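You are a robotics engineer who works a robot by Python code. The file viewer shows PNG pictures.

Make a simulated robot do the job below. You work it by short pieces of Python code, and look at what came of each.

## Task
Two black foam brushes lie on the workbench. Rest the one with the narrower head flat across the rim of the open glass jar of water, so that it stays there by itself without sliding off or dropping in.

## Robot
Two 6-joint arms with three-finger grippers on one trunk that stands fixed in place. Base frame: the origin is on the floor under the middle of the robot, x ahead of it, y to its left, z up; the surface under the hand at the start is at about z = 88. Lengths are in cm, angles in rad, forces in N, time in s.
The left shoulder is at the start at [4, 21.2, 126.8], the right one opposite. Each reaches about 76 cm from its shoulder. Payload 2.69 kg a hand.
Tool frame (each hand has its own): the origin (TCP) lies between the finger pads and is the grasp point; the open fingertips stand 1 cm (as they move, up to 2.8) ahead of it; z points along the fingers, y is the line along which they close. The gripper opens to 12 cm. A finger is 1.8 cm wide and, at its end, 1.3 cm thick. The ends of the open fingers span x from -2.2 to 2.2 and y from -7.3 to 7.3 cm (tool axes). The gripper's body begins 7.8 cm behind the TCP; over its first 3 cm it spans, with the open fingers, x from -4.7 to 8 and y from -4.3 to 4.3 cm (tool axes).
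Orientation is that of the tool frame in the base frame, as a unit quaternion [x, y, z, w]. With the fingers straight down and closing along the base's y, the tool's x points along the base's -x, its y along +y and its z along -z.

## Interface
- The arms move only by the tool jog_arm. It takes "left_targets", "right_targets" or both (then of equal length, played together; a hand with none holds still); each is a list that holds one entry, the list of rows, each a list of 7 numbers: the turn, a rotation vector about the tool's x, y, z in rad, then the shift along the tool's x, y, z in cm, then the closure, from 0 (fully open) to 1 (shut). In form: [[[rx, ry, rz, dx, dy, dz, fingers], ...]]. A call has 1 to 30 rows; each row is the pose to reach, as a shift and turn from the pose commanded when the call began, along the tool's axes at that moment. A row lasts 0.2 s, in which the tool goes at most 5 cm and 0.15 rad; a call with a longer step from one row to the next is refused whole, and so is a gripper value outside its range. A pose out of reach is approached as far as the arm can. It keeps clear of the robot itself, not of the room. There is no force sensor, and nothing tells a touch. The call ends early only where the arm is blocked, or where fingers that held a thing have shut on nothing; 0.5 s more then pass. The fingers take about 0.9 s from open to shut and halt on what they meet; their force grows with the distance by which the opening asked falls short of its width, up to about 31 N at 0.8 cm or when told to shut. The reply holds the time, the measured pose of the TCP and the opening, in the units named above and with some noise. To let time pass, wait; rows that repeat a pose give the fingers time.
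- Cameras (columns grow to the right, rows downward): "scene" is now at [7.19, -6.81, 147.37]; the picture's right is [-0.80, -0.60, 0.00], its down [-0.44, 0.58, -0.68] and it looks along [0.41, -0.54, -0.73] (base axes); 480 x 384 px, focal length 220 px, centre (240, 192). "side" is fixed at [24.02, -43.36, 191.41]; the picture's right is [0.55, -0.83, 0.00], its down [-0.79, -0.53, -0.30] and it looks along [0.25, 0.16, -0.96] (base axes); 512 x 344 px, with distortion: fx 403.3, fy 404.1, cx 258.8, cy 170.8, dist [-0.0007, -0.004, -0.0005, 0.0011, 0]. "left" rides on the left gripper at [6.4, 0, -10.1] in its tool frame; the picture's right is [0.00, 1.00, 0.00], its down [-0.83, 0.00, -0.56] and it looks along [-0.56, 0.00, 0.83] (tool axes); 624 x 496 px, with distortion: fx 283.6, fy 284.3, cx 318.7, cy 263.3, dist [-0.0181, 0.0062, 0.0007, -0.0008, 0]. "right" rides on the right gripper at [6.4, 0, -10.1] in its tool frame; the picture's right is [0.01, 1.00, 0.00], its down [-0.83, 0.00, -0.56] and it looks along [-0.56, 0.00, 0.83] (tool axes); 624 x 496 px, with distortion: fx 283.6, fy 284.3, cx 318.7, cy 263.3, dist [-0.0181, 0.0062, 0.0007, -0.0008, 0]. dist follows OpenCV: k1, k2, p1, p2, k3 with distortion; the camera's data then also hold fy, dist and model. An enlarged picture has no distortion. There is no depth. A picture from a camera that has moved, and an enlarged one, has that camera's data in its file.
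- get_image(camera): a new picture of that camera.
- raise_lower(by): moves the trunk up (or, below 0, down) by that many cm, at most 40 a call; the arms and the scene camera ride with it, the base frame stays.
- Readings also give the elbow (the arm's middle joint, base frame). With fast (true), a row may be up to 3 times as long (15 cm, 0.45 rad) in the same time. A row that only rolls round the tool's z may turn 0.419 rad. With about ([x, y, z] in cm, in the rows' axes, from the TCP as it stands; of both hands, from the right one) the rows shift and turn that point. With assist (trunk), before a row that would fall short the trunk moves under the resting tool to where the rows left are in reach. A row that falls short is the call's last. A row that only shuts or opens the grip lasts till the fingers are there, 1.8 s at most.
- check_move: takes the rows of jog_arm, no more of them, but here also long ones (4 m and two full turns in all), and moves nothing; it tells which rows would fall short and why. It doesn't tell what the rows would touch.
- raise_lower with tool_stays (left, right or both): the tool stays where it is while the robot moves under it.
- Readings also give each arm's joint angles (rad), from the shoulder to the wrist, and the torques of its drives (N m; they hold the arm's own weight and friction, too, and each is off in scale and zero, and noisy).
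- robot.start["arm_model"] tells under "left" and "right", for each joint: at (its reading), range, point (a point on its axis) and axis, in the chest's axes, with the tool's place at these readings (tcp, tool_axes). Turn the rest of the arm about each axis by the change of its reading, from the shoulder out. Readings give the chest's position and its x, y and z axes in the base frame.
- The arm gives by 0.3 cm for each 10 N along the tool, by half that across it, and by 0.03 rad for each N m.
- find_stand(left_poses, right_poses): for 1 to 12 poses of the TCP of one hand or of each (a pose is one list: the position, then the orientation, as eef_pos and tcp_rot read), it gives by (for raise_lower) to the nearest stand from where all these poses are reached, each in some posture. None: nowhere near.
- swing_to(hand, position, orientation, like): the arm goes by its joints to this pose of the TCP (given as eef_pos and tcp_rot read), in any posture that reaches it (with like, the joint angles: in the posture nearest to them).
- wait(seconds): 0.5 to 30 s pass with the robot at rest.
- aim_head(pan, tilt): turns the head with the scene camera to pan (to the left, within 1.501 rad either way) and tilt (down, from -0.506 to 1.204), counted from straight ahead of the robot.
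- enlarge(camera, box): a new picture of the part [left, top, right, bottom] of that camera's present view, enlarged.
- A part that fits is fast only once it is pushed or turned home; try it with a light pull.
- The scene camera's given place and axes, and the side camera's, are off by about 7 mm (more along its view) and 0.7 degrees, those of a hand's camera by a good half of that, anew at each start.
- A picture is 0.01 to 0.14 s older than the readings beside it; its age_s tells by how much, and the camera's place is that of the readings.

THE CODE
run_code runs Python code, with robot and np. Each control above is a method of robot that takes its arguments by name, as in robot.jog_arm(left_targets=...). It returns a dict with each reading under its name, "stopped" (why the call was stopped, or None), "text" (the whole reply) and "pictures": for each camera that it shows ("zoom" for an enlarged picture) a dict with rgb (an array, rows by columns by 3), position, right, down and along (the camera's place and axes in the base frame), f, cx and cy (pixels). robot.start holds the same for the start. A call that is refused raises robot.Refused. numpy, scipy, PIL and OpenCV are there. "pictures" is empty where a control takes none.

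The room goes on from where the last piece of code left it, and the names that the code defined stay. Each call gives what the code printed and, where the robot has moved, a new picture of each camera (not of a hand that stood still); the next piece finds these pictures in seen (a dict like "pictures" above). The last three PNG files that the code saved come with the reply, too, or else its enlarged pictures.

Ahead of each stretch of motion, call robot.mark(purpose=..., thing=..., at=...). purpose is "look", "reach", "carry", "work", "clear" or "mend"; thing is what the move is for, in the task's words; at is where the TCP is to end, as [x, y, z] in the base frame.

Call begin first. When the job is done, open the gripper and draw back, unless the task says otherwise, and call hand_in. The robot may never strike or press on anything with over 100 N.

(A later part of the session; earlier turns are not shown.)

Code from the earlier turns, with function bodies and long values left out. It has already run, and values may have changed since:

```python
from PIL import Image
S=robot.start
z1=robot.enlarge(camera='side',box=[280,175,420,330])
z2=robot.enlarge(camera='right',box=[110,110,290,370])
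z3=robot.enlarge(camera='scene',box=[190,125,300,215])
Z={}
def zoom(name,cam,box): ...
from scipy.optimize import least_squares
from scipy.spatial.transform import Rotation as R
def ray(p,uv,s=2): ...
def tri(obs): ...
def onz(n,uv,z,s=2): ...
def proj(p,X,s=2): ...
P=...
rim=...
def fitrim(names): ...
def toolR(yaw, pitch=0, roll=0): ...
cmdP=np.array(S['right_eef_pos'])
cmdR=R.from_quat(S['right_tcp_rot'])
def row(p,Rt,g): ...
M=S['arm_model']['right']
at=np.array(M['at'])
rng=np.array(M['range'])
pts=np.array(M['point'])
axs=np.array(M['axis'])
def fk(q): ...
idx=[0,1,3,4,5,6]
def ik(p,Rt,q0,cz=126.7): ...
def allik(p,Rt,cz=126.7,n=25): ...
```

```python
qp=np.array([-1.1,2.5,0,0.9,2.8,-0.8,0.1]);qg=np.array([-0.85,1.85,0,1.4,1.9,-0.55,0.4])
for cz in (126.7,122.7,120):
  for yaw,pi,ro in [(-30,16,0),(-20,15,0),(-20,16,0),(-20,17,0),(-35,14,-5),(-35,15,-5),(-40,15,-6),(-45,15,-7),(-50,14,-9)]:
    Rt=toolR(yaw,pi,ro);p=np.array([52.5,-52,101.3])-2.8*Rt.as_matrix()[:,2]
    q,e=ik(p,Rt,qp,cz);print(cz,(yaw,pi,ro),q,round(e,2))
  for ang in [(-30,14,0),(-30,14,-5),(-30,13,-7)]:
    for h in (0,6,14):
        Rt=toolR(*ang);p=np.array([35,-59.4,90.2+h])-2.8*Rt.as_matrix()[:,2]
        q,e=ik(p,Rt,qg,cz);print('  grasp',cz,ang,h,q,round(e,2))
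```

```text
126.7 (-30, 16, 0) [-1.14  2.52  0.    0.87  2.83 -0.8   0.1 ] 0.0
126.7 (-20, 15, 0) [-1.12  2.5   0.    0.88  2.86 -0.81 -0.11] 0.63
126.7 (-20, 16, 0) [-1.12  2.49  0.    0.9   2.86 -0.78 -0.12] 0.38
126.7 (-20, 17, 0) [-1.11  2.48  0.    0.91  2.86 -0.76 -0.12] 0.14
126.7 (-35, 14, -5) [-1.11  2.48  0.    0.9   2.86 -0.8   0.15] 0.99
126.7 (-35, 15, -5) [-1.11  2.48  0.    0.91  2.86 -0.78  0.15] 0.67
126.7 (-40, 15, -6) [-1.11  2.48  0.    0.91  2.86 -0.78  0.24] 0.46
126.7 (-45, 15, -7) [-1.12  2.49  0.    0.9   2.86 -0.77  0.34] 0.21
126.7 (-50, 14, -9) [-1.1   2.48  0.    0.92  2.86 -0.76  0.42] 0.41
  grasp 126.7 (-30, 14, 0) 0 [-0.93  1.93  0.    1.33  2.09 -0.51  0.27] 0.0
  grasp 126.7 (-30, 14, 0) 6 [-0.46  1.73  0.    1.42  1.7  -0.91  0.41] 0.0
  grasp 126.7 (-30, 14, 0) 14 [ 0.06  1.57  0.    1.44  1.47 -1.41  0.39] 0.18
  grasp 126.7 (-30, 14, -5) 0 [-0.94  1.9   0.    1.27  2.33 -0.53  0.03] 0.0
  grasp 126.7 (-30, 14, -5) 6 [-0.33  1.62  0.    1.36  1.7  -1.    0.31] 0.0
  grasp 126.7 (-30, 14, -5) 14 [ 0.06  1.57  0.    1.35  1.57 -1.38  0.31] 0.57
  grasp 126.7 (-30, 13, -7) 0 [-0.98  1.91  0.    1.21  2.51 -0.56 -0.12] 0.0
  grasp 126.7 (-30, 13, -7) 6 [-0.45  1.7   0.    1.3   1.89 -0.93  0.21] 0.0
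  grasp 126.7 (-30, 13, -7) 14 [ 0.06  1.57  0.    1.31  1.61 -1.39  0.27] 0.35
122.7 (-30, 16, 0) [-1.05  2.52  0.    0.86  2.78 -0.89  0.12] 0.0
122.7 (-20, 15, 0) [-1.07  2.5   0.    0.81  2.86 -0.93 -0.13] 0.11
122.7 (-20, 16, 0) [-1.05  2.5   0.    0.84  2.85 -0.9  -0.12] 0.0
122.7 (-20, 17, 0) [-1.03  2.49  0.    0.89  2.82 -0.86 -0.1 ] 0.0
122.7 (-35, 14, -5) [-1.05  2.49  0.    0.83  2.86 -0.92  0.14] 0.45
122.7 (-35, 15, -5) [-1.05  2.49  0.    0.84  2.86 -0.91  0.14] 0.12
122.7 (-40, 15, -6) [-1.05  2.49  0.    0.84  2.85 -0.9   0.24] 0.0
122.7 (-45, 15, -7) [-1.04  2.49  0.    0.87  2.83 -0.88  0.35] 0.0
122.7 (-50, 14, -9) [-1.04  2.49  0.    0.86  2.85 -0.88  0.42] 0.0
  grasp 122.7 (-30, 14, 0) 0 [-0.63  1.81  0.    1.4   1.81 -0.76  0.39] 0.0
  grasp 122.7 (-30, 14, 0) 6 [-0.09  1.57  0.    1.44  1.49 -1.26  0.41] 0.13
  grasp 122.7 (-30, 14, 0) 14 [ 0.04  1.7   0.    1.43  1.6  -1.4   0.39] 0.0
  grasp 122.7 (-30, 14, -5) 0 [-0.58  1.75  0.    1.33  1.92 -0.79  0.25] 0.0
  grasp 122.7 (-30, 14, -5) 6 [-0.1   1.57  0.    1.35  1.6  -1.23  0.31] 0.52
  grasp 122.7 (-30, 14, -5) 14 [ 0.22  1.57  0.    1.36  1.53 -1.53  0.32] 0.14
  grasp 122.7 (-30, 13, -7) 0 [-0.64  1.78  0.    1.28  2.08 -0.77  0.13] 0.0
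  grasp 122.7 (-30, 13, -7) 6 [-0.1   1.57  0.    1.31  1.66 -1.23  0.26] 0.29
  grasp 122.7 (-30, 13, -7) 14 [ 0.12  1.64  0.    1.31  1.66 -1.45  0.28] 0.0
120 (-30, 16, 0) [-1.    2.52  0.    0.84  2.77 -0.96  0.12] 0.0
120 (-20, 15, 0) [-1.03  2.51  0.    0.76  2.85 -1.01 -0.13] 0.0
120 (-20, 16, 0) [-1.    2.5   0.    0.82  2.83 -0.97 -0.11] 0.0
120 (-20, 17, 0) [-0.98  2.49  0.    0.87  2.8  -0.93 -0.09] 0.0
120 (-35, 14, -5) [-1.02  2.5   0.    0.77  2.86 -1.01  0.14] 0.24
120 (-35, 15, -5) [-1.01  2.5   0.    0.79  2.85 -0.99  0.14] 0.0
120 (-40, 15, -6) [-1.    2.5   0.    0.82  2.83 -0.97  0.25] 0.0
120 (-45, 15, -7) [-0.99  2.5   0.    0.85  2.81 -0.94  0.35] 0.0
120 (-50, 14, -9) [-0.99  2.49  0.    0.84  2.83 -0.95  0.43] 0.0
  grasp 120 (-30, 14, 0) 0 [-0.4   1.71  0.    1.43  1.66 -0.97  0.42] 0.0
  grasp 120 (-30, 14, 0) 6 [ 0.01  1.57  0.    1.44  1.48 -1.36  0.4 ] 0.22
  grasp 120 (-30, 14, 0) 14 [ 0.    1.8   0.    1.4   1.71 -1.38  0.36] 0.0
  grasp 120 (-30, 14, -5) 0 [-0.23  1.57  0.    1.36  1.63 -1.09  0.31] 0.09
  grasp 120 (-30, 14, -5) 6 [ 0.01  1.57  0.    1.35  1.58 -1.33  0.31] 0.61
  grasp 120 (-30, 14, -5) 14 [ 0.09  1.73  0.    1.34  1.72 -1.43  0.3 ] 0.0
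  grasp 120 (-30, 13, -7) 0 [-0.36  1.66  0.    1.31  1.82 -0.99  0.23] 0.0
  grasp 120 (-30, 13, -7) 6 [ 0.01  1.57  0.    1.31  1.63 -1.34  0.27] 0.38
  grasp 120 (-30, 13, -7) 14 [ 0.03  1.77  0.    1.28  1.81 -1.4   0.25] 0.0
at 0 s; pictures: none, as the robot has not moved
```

```python
T0p=np.array(S['right_eef_pos']);T0R=R.from_quat(S['right_tcp_rot'])
FC=[('f1',(850,90),(0.9,-6,1)),('f1',(931,335),(-0.9,-6,1)),('f2',(394,54),(2.2,6,1)),('f2',(322,260),(0.4,6,1)),('f2',(294,336),(-0.4,6,1)),('f2',(239,497),(-2.2,6,1))]
for n,uv,X in FC:
    o,d=ray(Z[n],uv);o=T0R.inv().apply(o-T0p);d=T0R.inv().apply(d)
    print(X,o+d*(X[1]-o[1])/d[1])
print(o)
# tiles from the start pose, kept for later matching
tiles0=[]
for box in ([60,60,216,184],[180,60,336,184],[60,160,216,284],[180,160,336,284],[180,260,336,384],[300,160,456,284],[300,260,456,384]):
    tiles0.append(robot.enlarge(camera='right',box=box)['pictures']['zoom'])
def tcp_of(tip,Rt): return np.array(tip)-2.8*Rt.as_matrix()[:,2]
def ease(t): return t*t*(3-2*t)
tip0=T0p+[0,0,-2.8];tip1=np.array([35.0,-59.3,94.8])
path=[]
N=16
for i in range(1,N+1):
    s=ease(i/N)
    c=np.array([35.5,-56,112])
    tip=(1-s)**2*tip0+2*s*(1-s)*c+s*s*tip1
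    Rt=toolR(-30*s,13*s**2.5,0)
    path.append((tcp_of(tip,Rt),Rt,min(1,i/(N-3))*0.70))
def test(path,q,cz=126.7):
    pp=cmdP
    for p,Rt,g in path:
        q,e=ik(p,Rt,q,cz);print(p,round(np.linalg.norm(p-pp),1),q,round(e,2));pp=p
    print(robot.check_move(right_targets=[[row(*w) for w in path]])['text'])
test(path,at)
Image.fromarray(tiles0[3]['rgb']).save('t.png')
```

```text
(0.9, -6, 1) [ 1.13 -6.   -0.05]
(-0.9, -6, 1) [-0.69 -6.   -0.03]
(2.2, 6, 1) [ 2.39  6.   -0.07]
(0.4, 6, 1) [ 0.56  6.   -0.05]
(-0.4, 6, 1) [-0.22  6.   -0.02]
(-2.2, 6, 1) [-2.03  6.   -0.02]
[  6.42  -0.07 -10.06]
[ 27.4  -35.3  120.36] 0.5 [ 0.09  2.33  0.    2.11  2.3  -1.29  0.4 ] 0.0
[ 27.91 -36.62 119.98] 1.5 [ 0.08  2.28  0.    2.07  2.25 -1.33  0.4 ] 0.0
[ 28.66 -38.59 119.34] 2.2 [ 0.07  2.21  0.    2.01  2.19 -1.38  0.4 ] 0.0
[ 29.58 -41.01 118.43] 2.7 [ 0.04  2.14  0.    1.93  2.12 -1.42  0.39] 0.0
[ 30.57 -43.69 117.23] 3.1 [ 0.01  2.07  0.    1.84  2.06 -1.44  0.36] 0.0
[ 31.54 -46.43 115.74] 3.3 [-0.04  2.02  0.    1.74  2.01 -1.44  0.32] 0.0
[ 32.43 -49.08 113.96] 3.3 [-0.11  1.98  0.    1.64  1.97 -1.41  0.28] 0.0
[ 33.19 -51.5  111.92] 3.3 [-0.18  1.96  0.    1.56  1.95 -1.36  0.25] 0.0
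[ 33.79 -53.61 109.68] 3.1 [-0.26  1.93  0.    1.48  1.94 -1.29  0.23] 0.0
[ 34.21 -55.34 107.32] 3.0 [-0.33  1.91  0.    1.43  1.93 -1.2   0.22] 0.0
[ 34.46 -56.68 104.94] 2.7 [-0.4   1.88  0.    1.39  1.92 -1.11  0.24] 0.0
[ 34.57 -57.66 102.66] 2.5 [-0.47  1.86  0.    1.38  1.9  -1.02  0.26] 0.0
[ 34.58 -58.31 100.63] 2.1 [-0.53  1.84  0.    1.38  1.88 -0.94  0.29] 0.0
[ 34.53 -58.71  99.  ] 1.7 [-0.58  1.83  0.    1.38  1.87 -0.86  0.33] 0.0
[ 34.48 -58.92  97.92] 1.1 [-0.61  1.82  0.    1.38  1.85 -0.81  0.36] 0.0
[ 34.45 -58.99  97.53] 0.4 [-0.63  1.82  0.    1.38  1.85 -0.79  0.37] 0.0
every row is in reach
at 0 s; pictures: scene, side, t.png
```

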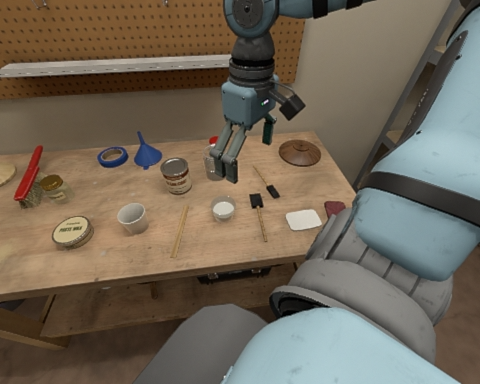

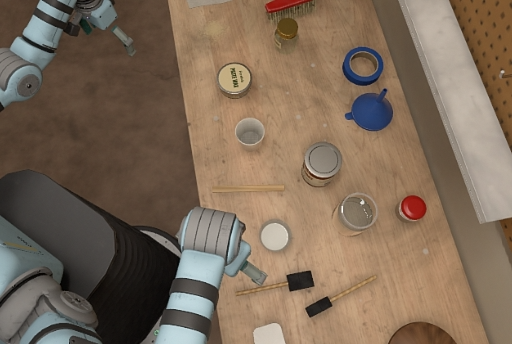

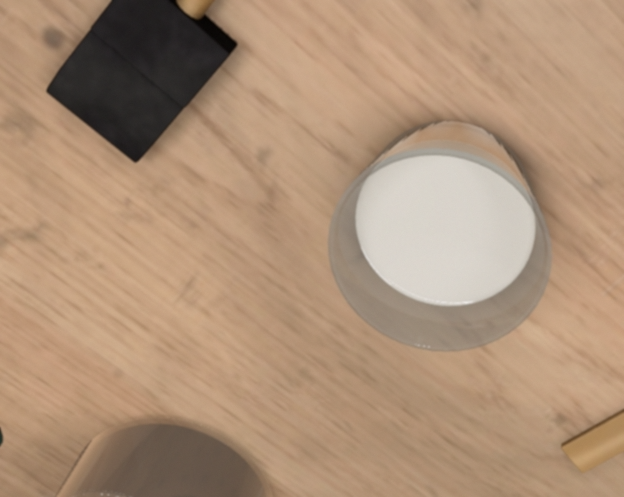

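```python
def go(path,**kw):
    global cmdP,cmdR,last
    last=robot.jog_arm(right_targets=[[[float(x) for x in row(*w)] for w in path]],**kw)
    cmdP,cmdR=np.array(path[-1][0]),path[-1][1]
    print('stopped',last['stopped']);print(last['text'])
    print('cmd',cmdP,'err',np.array(last['right_eef_pos'])-cmdP,np.degrees((R.from_quat(last['right_tcp_rot'])*cmdR.inv()).as_rotvec()))
tip1=np.array([35.2,-59.3,93.8]);path=[]
for i in range(1,N+1):
    s=ease(i/N);c=np.array([35.5,-56,112])
    tip=(1-s)**2*tip0+2*s*(1-s)*c+s*s*tip1
    Rt=toolR(-30*s,14*s**2.5,0)
    path.append((tcp_of(tip,Rt),Rt,min(1,i/(N-3))*0.73))
print(robot.check_move(right_targets=[[row(*w) for w in path]])['text'])
robot.mark(purpose='reach',thing='foam brush with the narrower head',at=[float(x) for x in path[-1][0]])
go(path)
```

```text
every row is in reach
stopped None
clock: 3.7
left_eef_pos: [55.26, 21.21, 104.9]
left_tcp_rot: [0.0, 1.0, 0.001, -0.001]
left_width: 12.01
left_joint angles: [1.22, 0.0, 0.0, 0.787, 0.0, -2.009, 0.0]
left_joint torques: [22.83, 0.28, 0.82, 5.18, -0.14, -0.24, -0.09]
left_elbow: [32.38, 21.2, 119.44]
right_eef_pos: [34.71, -58.86, 96.55]
right_tcp_rot: [0.256, 0.959, -0.032, 0.117]
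right_width: 3.23
right_joint angles: [-0.693, 1.845, 0.0, 1.389, 1.862, -0.71, 0.386]
right_joint torques: [7.52, 10.82, 0.08, -2.28, -0.12, 0.34, -0.04]
right_elbow: [11.29, -49.49, 131.21]
right joints allow a turn about the tool's z of: [2.618, -3.316]
trunk travel left (down, up): [-39.4, 10.3]
chest position: [-0.04, -0.0, 126.68]
chest axes: [[1.0, 0.0, -0.0002], [0.0, 1.0, 0.0001], [0.0002, -0.0001, 1.0]]
head pan, tilt: [-0.922, 0.819]
cmd [ 34.61 -58.96  96.52] err [0.1  0.1  0.03] [-0.04  0.1   0.1 ]
at 4 s; pictures: scene, right, side
```

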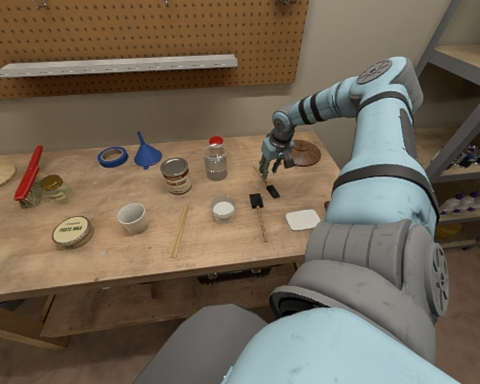

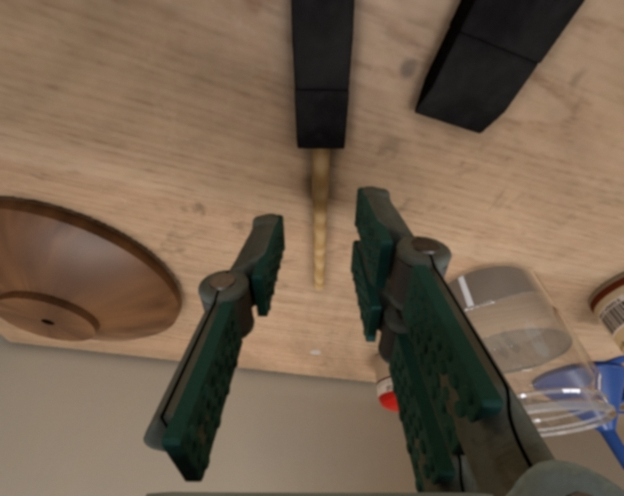

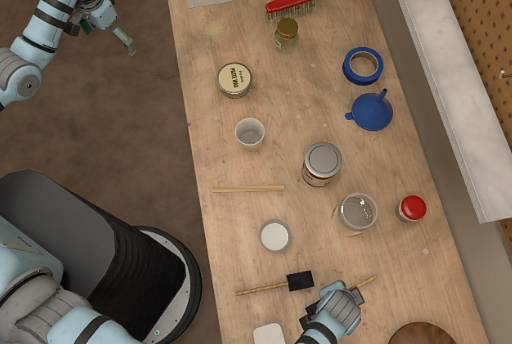

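```python
T1p=np.array(last['right_eef_pos']);T1R=R.from_quat(last['right_tcp_rot'])
zoom('r1a','right',[240,50,440,210])
zoom('r1b','right',[240,175,400,302])
zoom('c1','scene',[243,155,299,200])
for n in ('r1a','r1b'):
    p=Z[n];print(p['position'],T1R.inv().apply(p['position']-T1p),T1R.inv().apply(p['along'])*100,T0R.inv().apply(Z['rb']['along'])*100)
```

```text
r1a 867.9 245.0 659.6 (497, 624, 3)
r1b 1102.3 306.6 345.0 (497, 624, 3)
c1 1874.4 -24.5 315.7 (384, 480, 3)
[ 27.28 -54.51 104.78] [  6.37   0.05 -10.06] [-55.75   0.07  83.02] [-55.58   0.4   83.13]
[ 27.28 -54.51 104.78] [  6.37   0.05 -10.06] [-55.75   0.07  83.02] [-55.58   0.4   83.13]
at 4 s; pictures: r1a.png, r1b.png, c1.png
```

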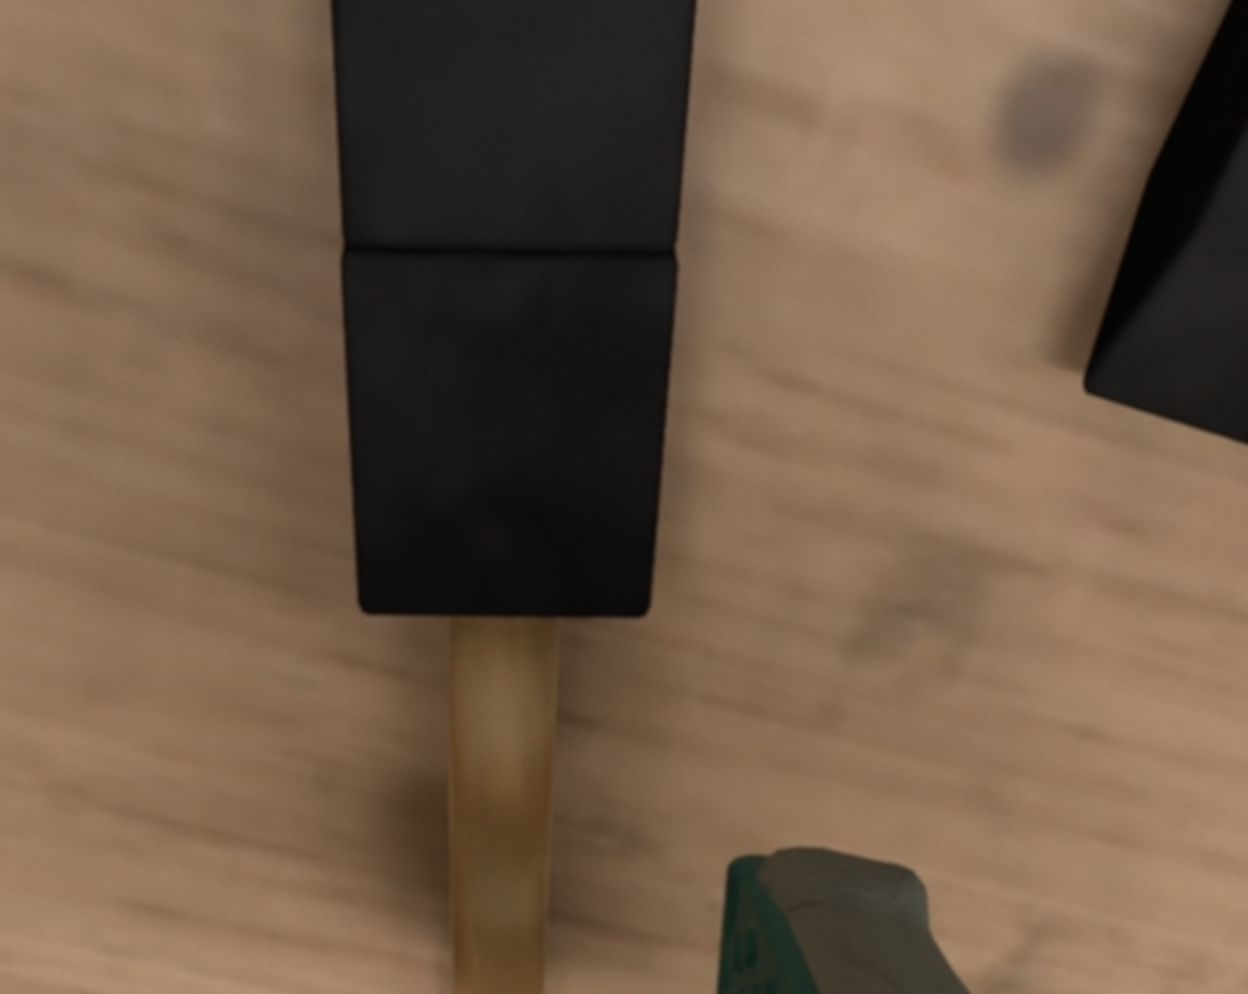

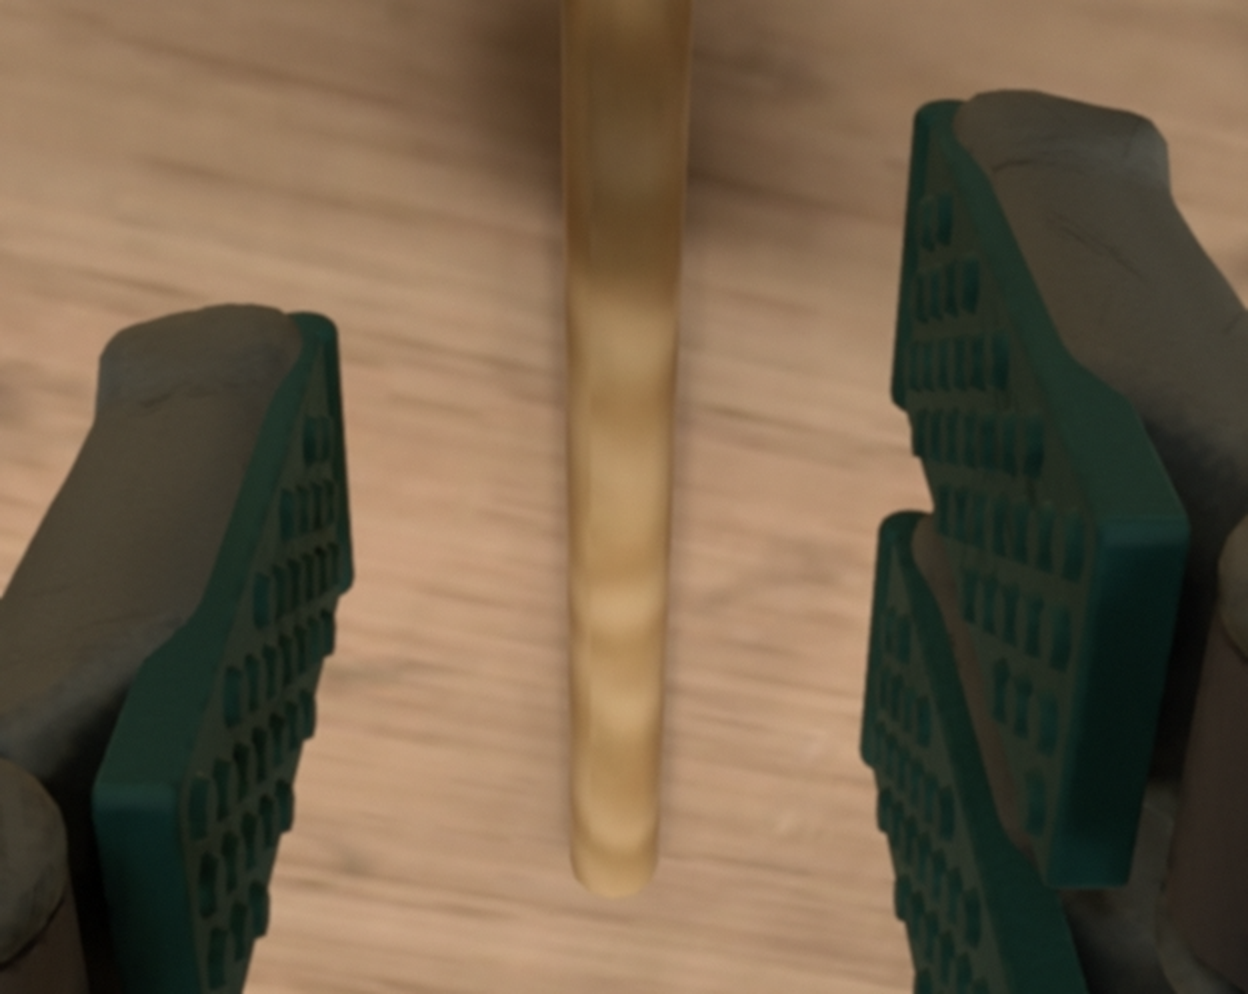

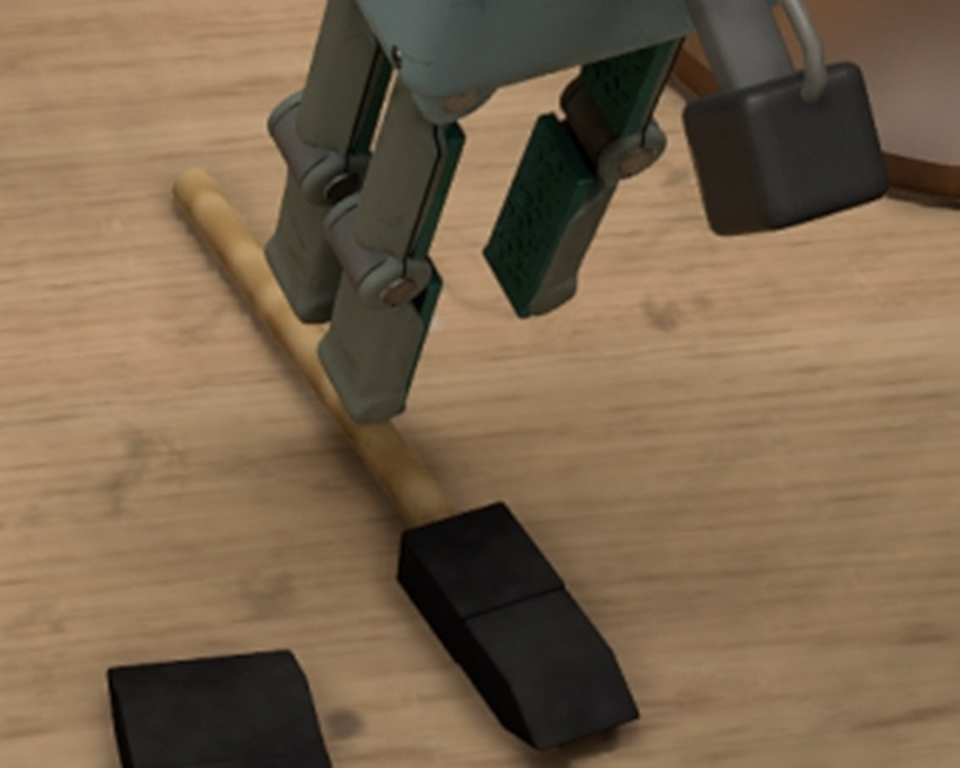

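```python
zoom('cj1','scene',[190,140,240,184])
zoom('r1j','right',[420,250,624,450])
zoom('r1w','right',[100,0,624,400])
```

```text
cj1 1917.0 458.2 453.8 (384, 480, 3)
r1j 696.4 -193.7 33.6 (497, 624, 3)
r1w 332.9 259.7 316.0 (497, 624, 3)
at 4 s; pictures: cj1.png, r1j.png, r1w.png
```

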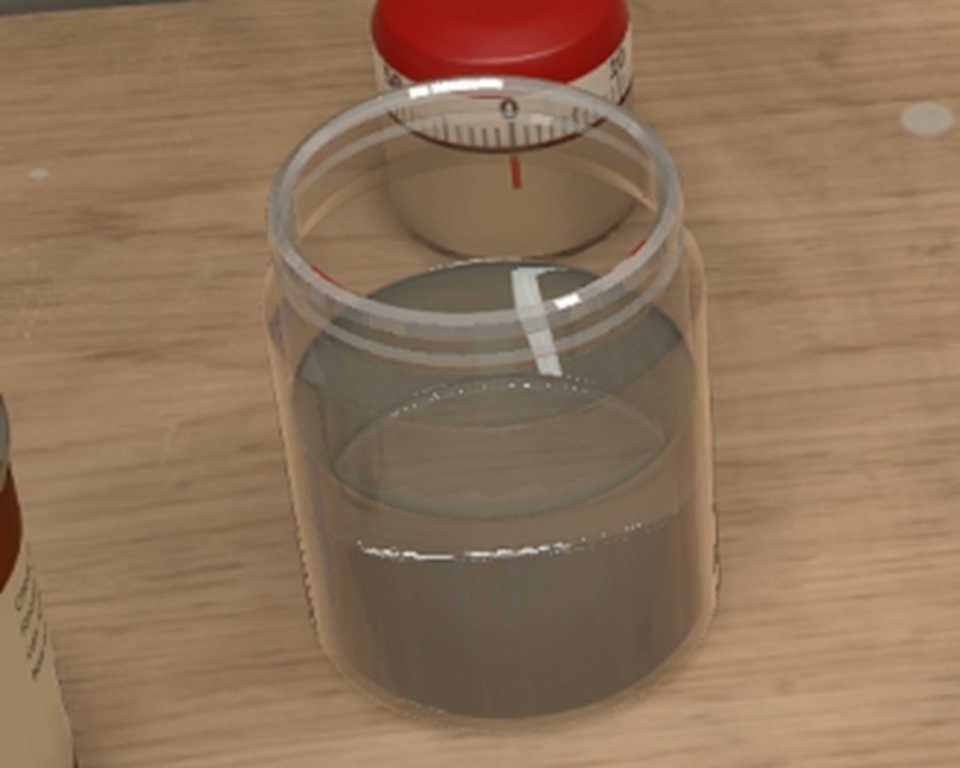

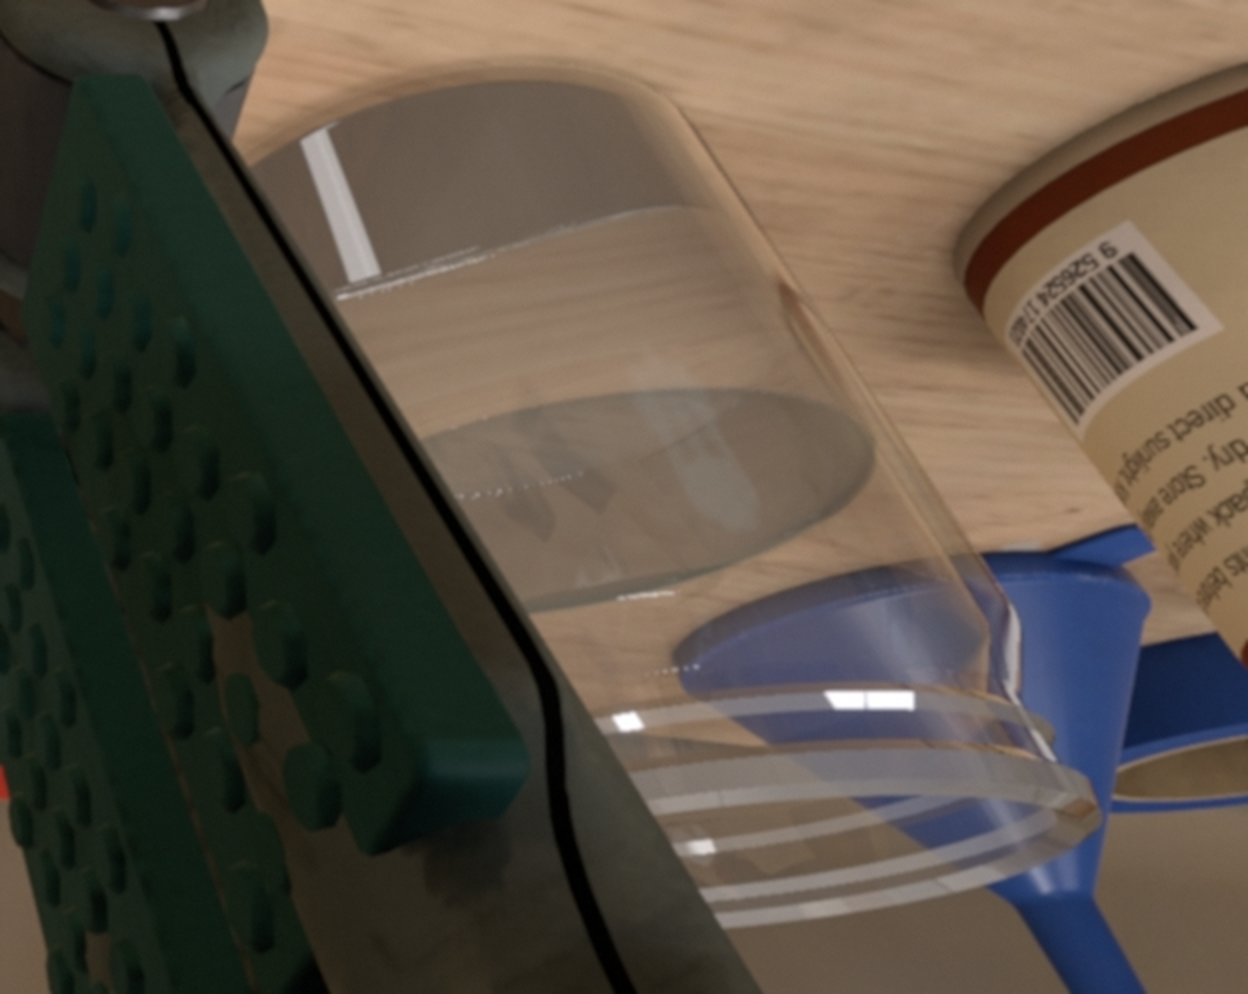

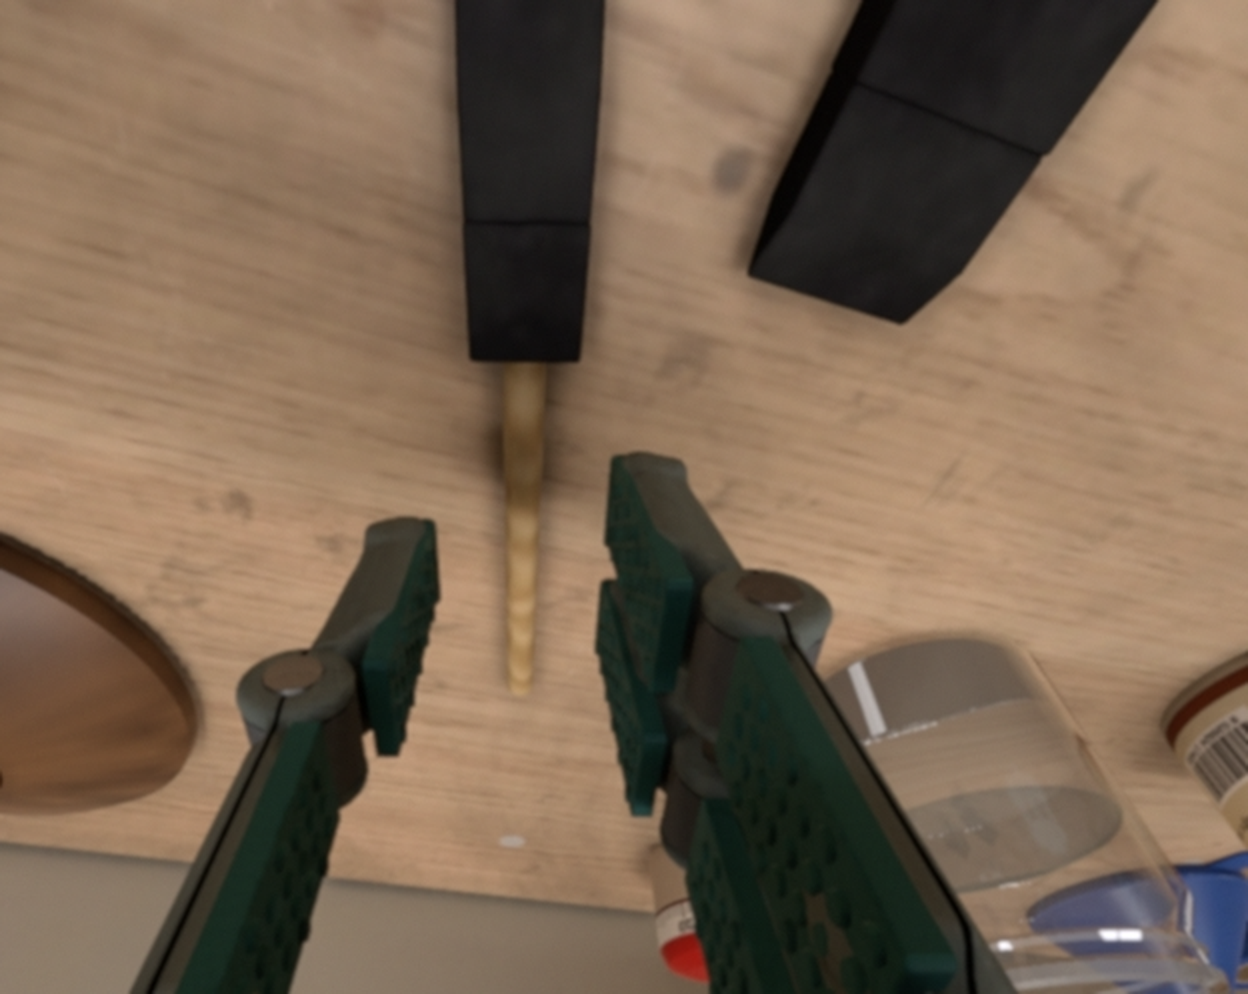

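```python
Z['z1']=z1['pictures']['zoom'];Z['z2']=z2['pictures']['zoom'];Z['z3']=z3['pictures']['zoom']
view={'sb':'side','sj':'side','so':'side','z1':'side','cb':'scene','cj':'scene','cj1':'scene','c1':'scene','z3':'scene','rb':0,'rj':0,'f1':0,'f2':0,'z2':0,'r1a':1,'r1b':1,'r1j':1,'r1w':1}
poses=[(T0p,T0R),(T1p,T1R)]
OB={k:[(n,uv) for n,uv in zip(['sb','rb','cb'],v) if uv] for k,v in P.items() if k!='end'}
OB['A'].append(('r1a',(651,616)));OB['B'].append(('r1a',(360,613)));OB['E'].append(('r1a',(676,253)));OB['F'].append(('r1a',(344,247)));OB['dark'].append(('r1a',(1043,118)))
OB['W1']=[('sb',(224,263)),('rb',(898,498)),('r1a',(1083,391)),('cb',(325,596))]
OB['W2']=[('sb',(185,88)),('rb',(1091,654)),('r1w',(902,324)),('cb',(119,618))]
OB['W3']=[('sb',(80,292)),('rb',(995,369)),('r1w',(858,82))]
OB['W4']=[('sb',(44,115)),('rb',(1192,535)),('r1w',(1041,154))]
OB['G2']=[('r1w',(512,841)),('cj1',(927,118)),('z1',(848,341))]
OB['G3']=[('cj1',(38,174)),('so',(648,377)),('f1',(1187,879))]
OB['endtop']=[('r1b',(613,899)),('cb',(214,56)),('sb',(889,156))]
# finger corners: (image, uv, x, side, pose)
FO=[(n,uv,X[0],np.sign(X[1]),0) for n,uv,X in FC]+[('z3',(623,150),-.9,-1,0),('z3',(686,175),.9,-1,0)]
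FO+=[('r1b',(336,313),.9,-1,1),('r1b',(354,588),-.9,-1,1),('r1b',(915,101),2.2,1,1),('r1b',(890,402),.4,1,1),('r1b',(879,512),-.4,1,1),('r1b',(860,761),-2.2,1,1),('c1',(483,252),-.9,-1,1),('c1',(522,319),.9,-1,1)]
widths=[12.01,3.23]
rim['cj1']=[(267,215),(285,165),(330,120),(400,87),(470,76),(550,83),(620,113),(668,158),(684,205),(660,262),(590,303),(480,324),(380,316),(300,275)]
rim['r1j']=[(720,928),(850,917),(960,895),(1050,862),(1101,818),(1000,785),(880,780),(760,787),(650,800)]
keys=list(OB)
def cam(n,x):
    p=dict(Z[n]);v=view[n]
    Bm=np.stack([p['right'],p['down'],p['along']],1)
    if v=='side':e=x[0:6]
    elif v=='scene':e=x[6:12]
    else:e=x[12:18]+x[18+6*v:24+6*v]
    p['position']=p['position']+Bm@e[:3];B2=Bm@R.from_rotvec(np.radians(e[3:])).as_matrix()
    p['right'],p['down'],p['along']=B2.T;return p
def solve(zs=0.1,verbose=True):
    nP=len(poses);o=18+6*nP;keys=list(OB)
    sig=np.r_[[.5,.5,1.2,.5,.5,.5]*2,[.3,.3,.8,.3,.3,.3],[.05,.05,.05,.12,.12,.12]*nP]
    def res(x,show=False):
        C={n:cam(n,x) for n in view};r=list(x[:o]/sig)
        zt=x[o:o+nP];rm=x[o+nP:o+nP+4];tz=x[o+nP+4];X=x[o+nP+5:].reshape(-1,3)
        r+=[(zt[0]-1)/zs]
        for k,Xk in zip(keys,X):
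            for n,uv in OB[k]:
                d=proj(C[n],Xk)-uv;r+=list(d/(5 if k in('dark','endtop') else 2.5))
                if show and np.abs(d).max()>4:print(k,n,d)
            if k in('grey','dark','G2','G3'):r.append((Xk[2]-tz)/0.02)
        for n,uv,fx,sd,k in FO:
            d=proj(C[n],poses[k][0]+poses[k][1].apply([fx,sd*widths[k]/2,zt[k]]))-uv;r+=list(d/6)
            if show and np.abs(d).max()>6:print('finger',n,fx,d)
        for n in rim:
            for uv in rim[n]:
                oo,d=ray(C[n],uv);Q=oo+d*(rm[2]-oo[2])/d[2];v=Q[:2]-rm[:2];Q2=np.r_[rm[:2]+v/np.linalg.norm(v)*rm[3],rm[2]]
                t=np.array([-v[1],v[0],0]);nn=np.cross(t,d);r.append((Q2-oo)@nn/np.linalg.norm(nn)/0.1)
        return np.array(r)
    x0=np.r_[np.zeros(o),[1]+[2.8]*(nP-1),[52.5,-52,100,4.1],89,np.concatenate([tri(OB[k])[0] for k in keys])]
    s=least_squares(res,x0);x=s.x;sd=np.sqrt(np.diag(np.linalg.inv(s.jac.T@s.jac)))
    res(x,verbose);print('cost',s.cost,'\n',x[:o].reshape(-1,6));print('tipz',x[o:o+nP],'rim',x[o+nP:o+nP+4],'table',x[o+nP+4],'sd',sd[o:o+nP+5])
    PT=dict(zip(keys,x[o+nP+5:].reshape(-1,3)))
    if verbose:print(PT)
    return x,PT
_=solve(2,False)
xs,PT=solve()
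```

```text
cost 16.82429862099082 
 [[ 0.14 -0.19  0.38  0.35  0.19 -0.13]
 [-0.7  -0.42  0.96 -0.28  0.09 -0.  ]
 [-0.03  0.    0.26 -0.19  0.   -0.21]
 [ 0.02  0.   -0.   -0.04  0.03  0.01]
 [-0.02 -0.    0.    0.01 -0.03 -0.05]]
tipz [0.16 1.84] rim [ 53.48 -52.14  99.92   4.17] table 88.98628884566686 sd [0.28 0.32 0.13 0.07 0.31 0.02 0.34]
finger r1b -0.4 [0.2  6.44]
cost 20.76255989541568 
 [[ 0.13 -0.06  0.77  0.39  0.25 -0.19]
 [-0.64  0.14  1.38 -0.19 -0.03 -0.02]
 [-0.02 -0.45  0.89 -0.31 -0.03 -0.31]
 [ 0.02  0.01  0.   -0.1   0.03 -0.01]
 [-0.02 -0.02  0.    0.05 -0.03 -0.04]]
tipz [0.91 2.65] rim [ 53.71 -52.21  99.14   4.19] table 88.17370916047896 sd [0.09 0.14 0.1  0.07 0.14 0.02 0.17]
{'A': array([ 34.15, -57.06,  89.71]), 'B': array([ 32.99, -59.21,  89.59]), 'C': array([ 28.93, -54.13,  88.99]), 'D': array([ 27.77, -56.17,  88.97]), 'E': array([ 31.8 , -55.73,  89.68]), 'F': array([ 30.61, -57.81,  89.66]), 'grey': array([ 38.01, -64.42,  88.17]), 'dark': array([ 32.82, -53.01,  88.17]), 'W1': array([ 34.49, -53.36,  89.02]), 'W2': array([ 37.23, -50.65,  88.94]), 'W3': array([ 32.11, -50.98,  89.61]), 'W4': array([ 34.86, -48.28,  89.49]), 'G2': array([ 57.32, -72.22,  88.17]), 'G3': array([ 73.73, -56.8 ,  88.17]), 'endtop': array([ 44.8 , -64.65,  89.12])}
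at 4 s; pictures: none, as the robot has not moved
```

```python
ZT=2.73
def tcp_of(tip,Rt): return np.array(tip)-ZT*Rt.as_matrix()[:,2]
J=np.array([53.7,-52.2,99.14])
for cz in (126.7,123.7,120.7,118):
  for yaw,ro in [(-30,0),(-25,0),(-20,0),(-40,-4),(-45,-6),(-50,-7)]:
    for pi in np.arange(13,24,0.5):
        Rt=toolR(yaw,pi,ro);u=np.array([np.cos(np.radians(yaw)),np.sin(np.radians(yaw)),0])
        q,e=ik(tcp_of(J+[0,0,0.7]-0.2*u,Rt),Rt,qp,cz)
        if e<0.02: print(cz,yaw,ro,pi,q);break
```

```text
126.7 -30 0 20.5 [-1.15  2.52  0.    0.95  2.79 -0.63  0.15]
126.7 -25 0 20.5 [-1.15  2.5   0.    0.95  2.84 -0.63  0.01]
126.7 -20 0 22.0 [-1.12  2.47  0.    0.99  2.86 -0.59 -0.11]
126.7 -40 -4 20.0 [-1.15  2.51  0.    0.95  2.8  -0.64  0.33]
126.7 -45 -6 19.5 [-1.15  2.51  0.    0.95  2.81 -0.64  0.41]
126.7 -50 -7 19.0 [-1.15  2.52  0.    0.94  2.79 -0.64  0.52]
123.7 -30 0 17.0 [-1.14  2.53  0.    0.81  2.85 -0.84  0.09]
123.7 -25 0 18.0 [-1.12  2.51  0.    0.85  2.86 -0.8  -0.01]
123.7 -20 0 19.5 [-1.09  2.49  0.    0.9   2.86 -0.75 -0.12]
123.7 -40 -4 17.0 [-1.13  2.53  0.    0.83  2.86 -0.82  0.26]
123.7 -45 -6 17.0 [-1.12  2.52  0.    0.85  2.85 -0.8   0.36]
123.7 -50 -7 16.0 [-1.13  2.53  0.    0.82  2.86 -0.82  0.44]
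120.7 -30 0 16.0 [-1.11  2.54  0.    0.74  2.85 -0.96  0.08]
120.7 -25 0 17.0 [-1.08  2.52  0.    0.79  2.85 -0.91 -0.02]
120.7 -20 0 18.0 [-1.06  2.5   0.    0.82  2.86 -0.88 -0.12]
120.7 -40 -4 16.0 [-1.1   2.53  0.    0.76  2.86 -0.93  0.25]
120.7 -45 -6 16.0 [-1.08  2.53  0.    0.79  2.85 -0.91  0.35]
120.7 -50 -7 15.0 [-1.09  2.53  0.    0.76  2.86 -0.93  0.43]
118 -30 0 15.5 [-1.08  2.55  0.    0.67  2.85 -1.05  0.07]
118 -25 0 16.5 [-1.05  2.53  0.    0.73  2.85 -1.01 -0.03]
118 -20 0 17.5 [-1.03  2.51  0.    0.77  2.86 -0.97 -0.12]
118 -40 -4 15.5 [-1.07  2.54  0.    0.7   2.86 -1.03  0.24]
118 -45 -6 15.5 [-1.05  2.53  0.    0.73  2.85 -1.    0.34]
118 -50 -7 15.0 [-1.05  2.54  0.    0.73  2.85 -1.01  0.43]
at 4 s; pictures: none, as the robot has not moved
```

```python
hr=(PT['A']+PT['B'])/2;ub=PT['endtop']-hr;ub[2]=0;ub/=np.linalg.norm(ub)
yb=np.degrees(np.arctan2(ub[1],ub[0]))
off=np.array([0.07,0.07,0.02])
tipG=np.r_[(hr+2.75*ub)[:2],88.86]-off
tipA=cmdP+ZT*cmdR.as_matrix()[:,2]
path=[];N=7
for i in range(1,N+1):
    s=ease(i/N);sx=ease(min(1,i/(N-2)))
    tip=tipA+(tipG-tipA)*[sx,sx,s];Rt=toolR(-30+(yb+30)*sx,14+sx,0)
    path.append((tcp_of(tip,Rt),Rt,0.73+0.07*sx))
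print(tipG,yb,robot.check_move(right_targets=[[row(*w) for w in path]])['text'])
robot.mark(purpose='reach',thing='foam brush with the narrower head',at=[float(x) for x in path[-1][0]])
go(path)
poses.append((np.array(last['right_eef_pos']),R.from_quat(last['right_tcp_rot'])));widths.append(last['right_width'])
zoom('r2a','right',[220,40,420,200]);zoom('r2b','right',[220,170,420,330]);zoom('c2','scene',[243,162,293,202])
```

```text
[ 35.88 -59.58  88.84] -30.10582359141427 every row is in reach
stopped None
clock: 5.4
left_eef_pos: [55.28, 21.21, 104.9]
left_tcp_rot: [0.0, 1.0, 0.001, -0.001]
left_width: 12.01
left_joint angles: [1.22, 0.0, 0.0, 0.787, 0.0, -2.009, 0.0]
left_joint torques: [23.1, 0.71, 0.79, 4.85, -0.11, -0.2, -0.12]
left_elbow: [32.38, 21.2, 119.44]
right_eef_pos: [35.36, -59.27, 91.41]
right_tcp_rot: [0.257, 0.958, -0.033, 0.126]
right_width: 2.39
right_joint angles: [-1.075, 2.007, 0.0, 1.276, 2.325, -0.408, 0.131]
right_joint torques: [8.73, 6.11, -0.08, -2.87, -0.08, 0.35, 0.05]
right_elbow: [16.19, -47.93, 130.19]
right joints allow a turn about the tool's z of: [2.793, -3.142]
trunk travel left (down, up): [-39.4, 10.3]
chest position: [-0.03, -0.0, 126.68]
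chest axes: [[1.0, 0.0, -0.0003], [0.0, 1.0, 0.0002], [0.0003, -0.0002, 1.0]]
head pan, tilt: [-0.922, 0.819]
cmd [ 35.27 -59.23  91.48] err [ 0.09 -0.04 -0.07] [ 0.1  -0.01  0.08]
r2a 867.5 307.1 690.1 (497, 624, 3)
r2b 878.7 307.5 289.9 (497, 624, 3)
c2 2108.7 -28.8 288.0 (384, 480, 3)
at 5 s; pictures: scene, right, side, r2a.png, r2b.png, c2.png
```

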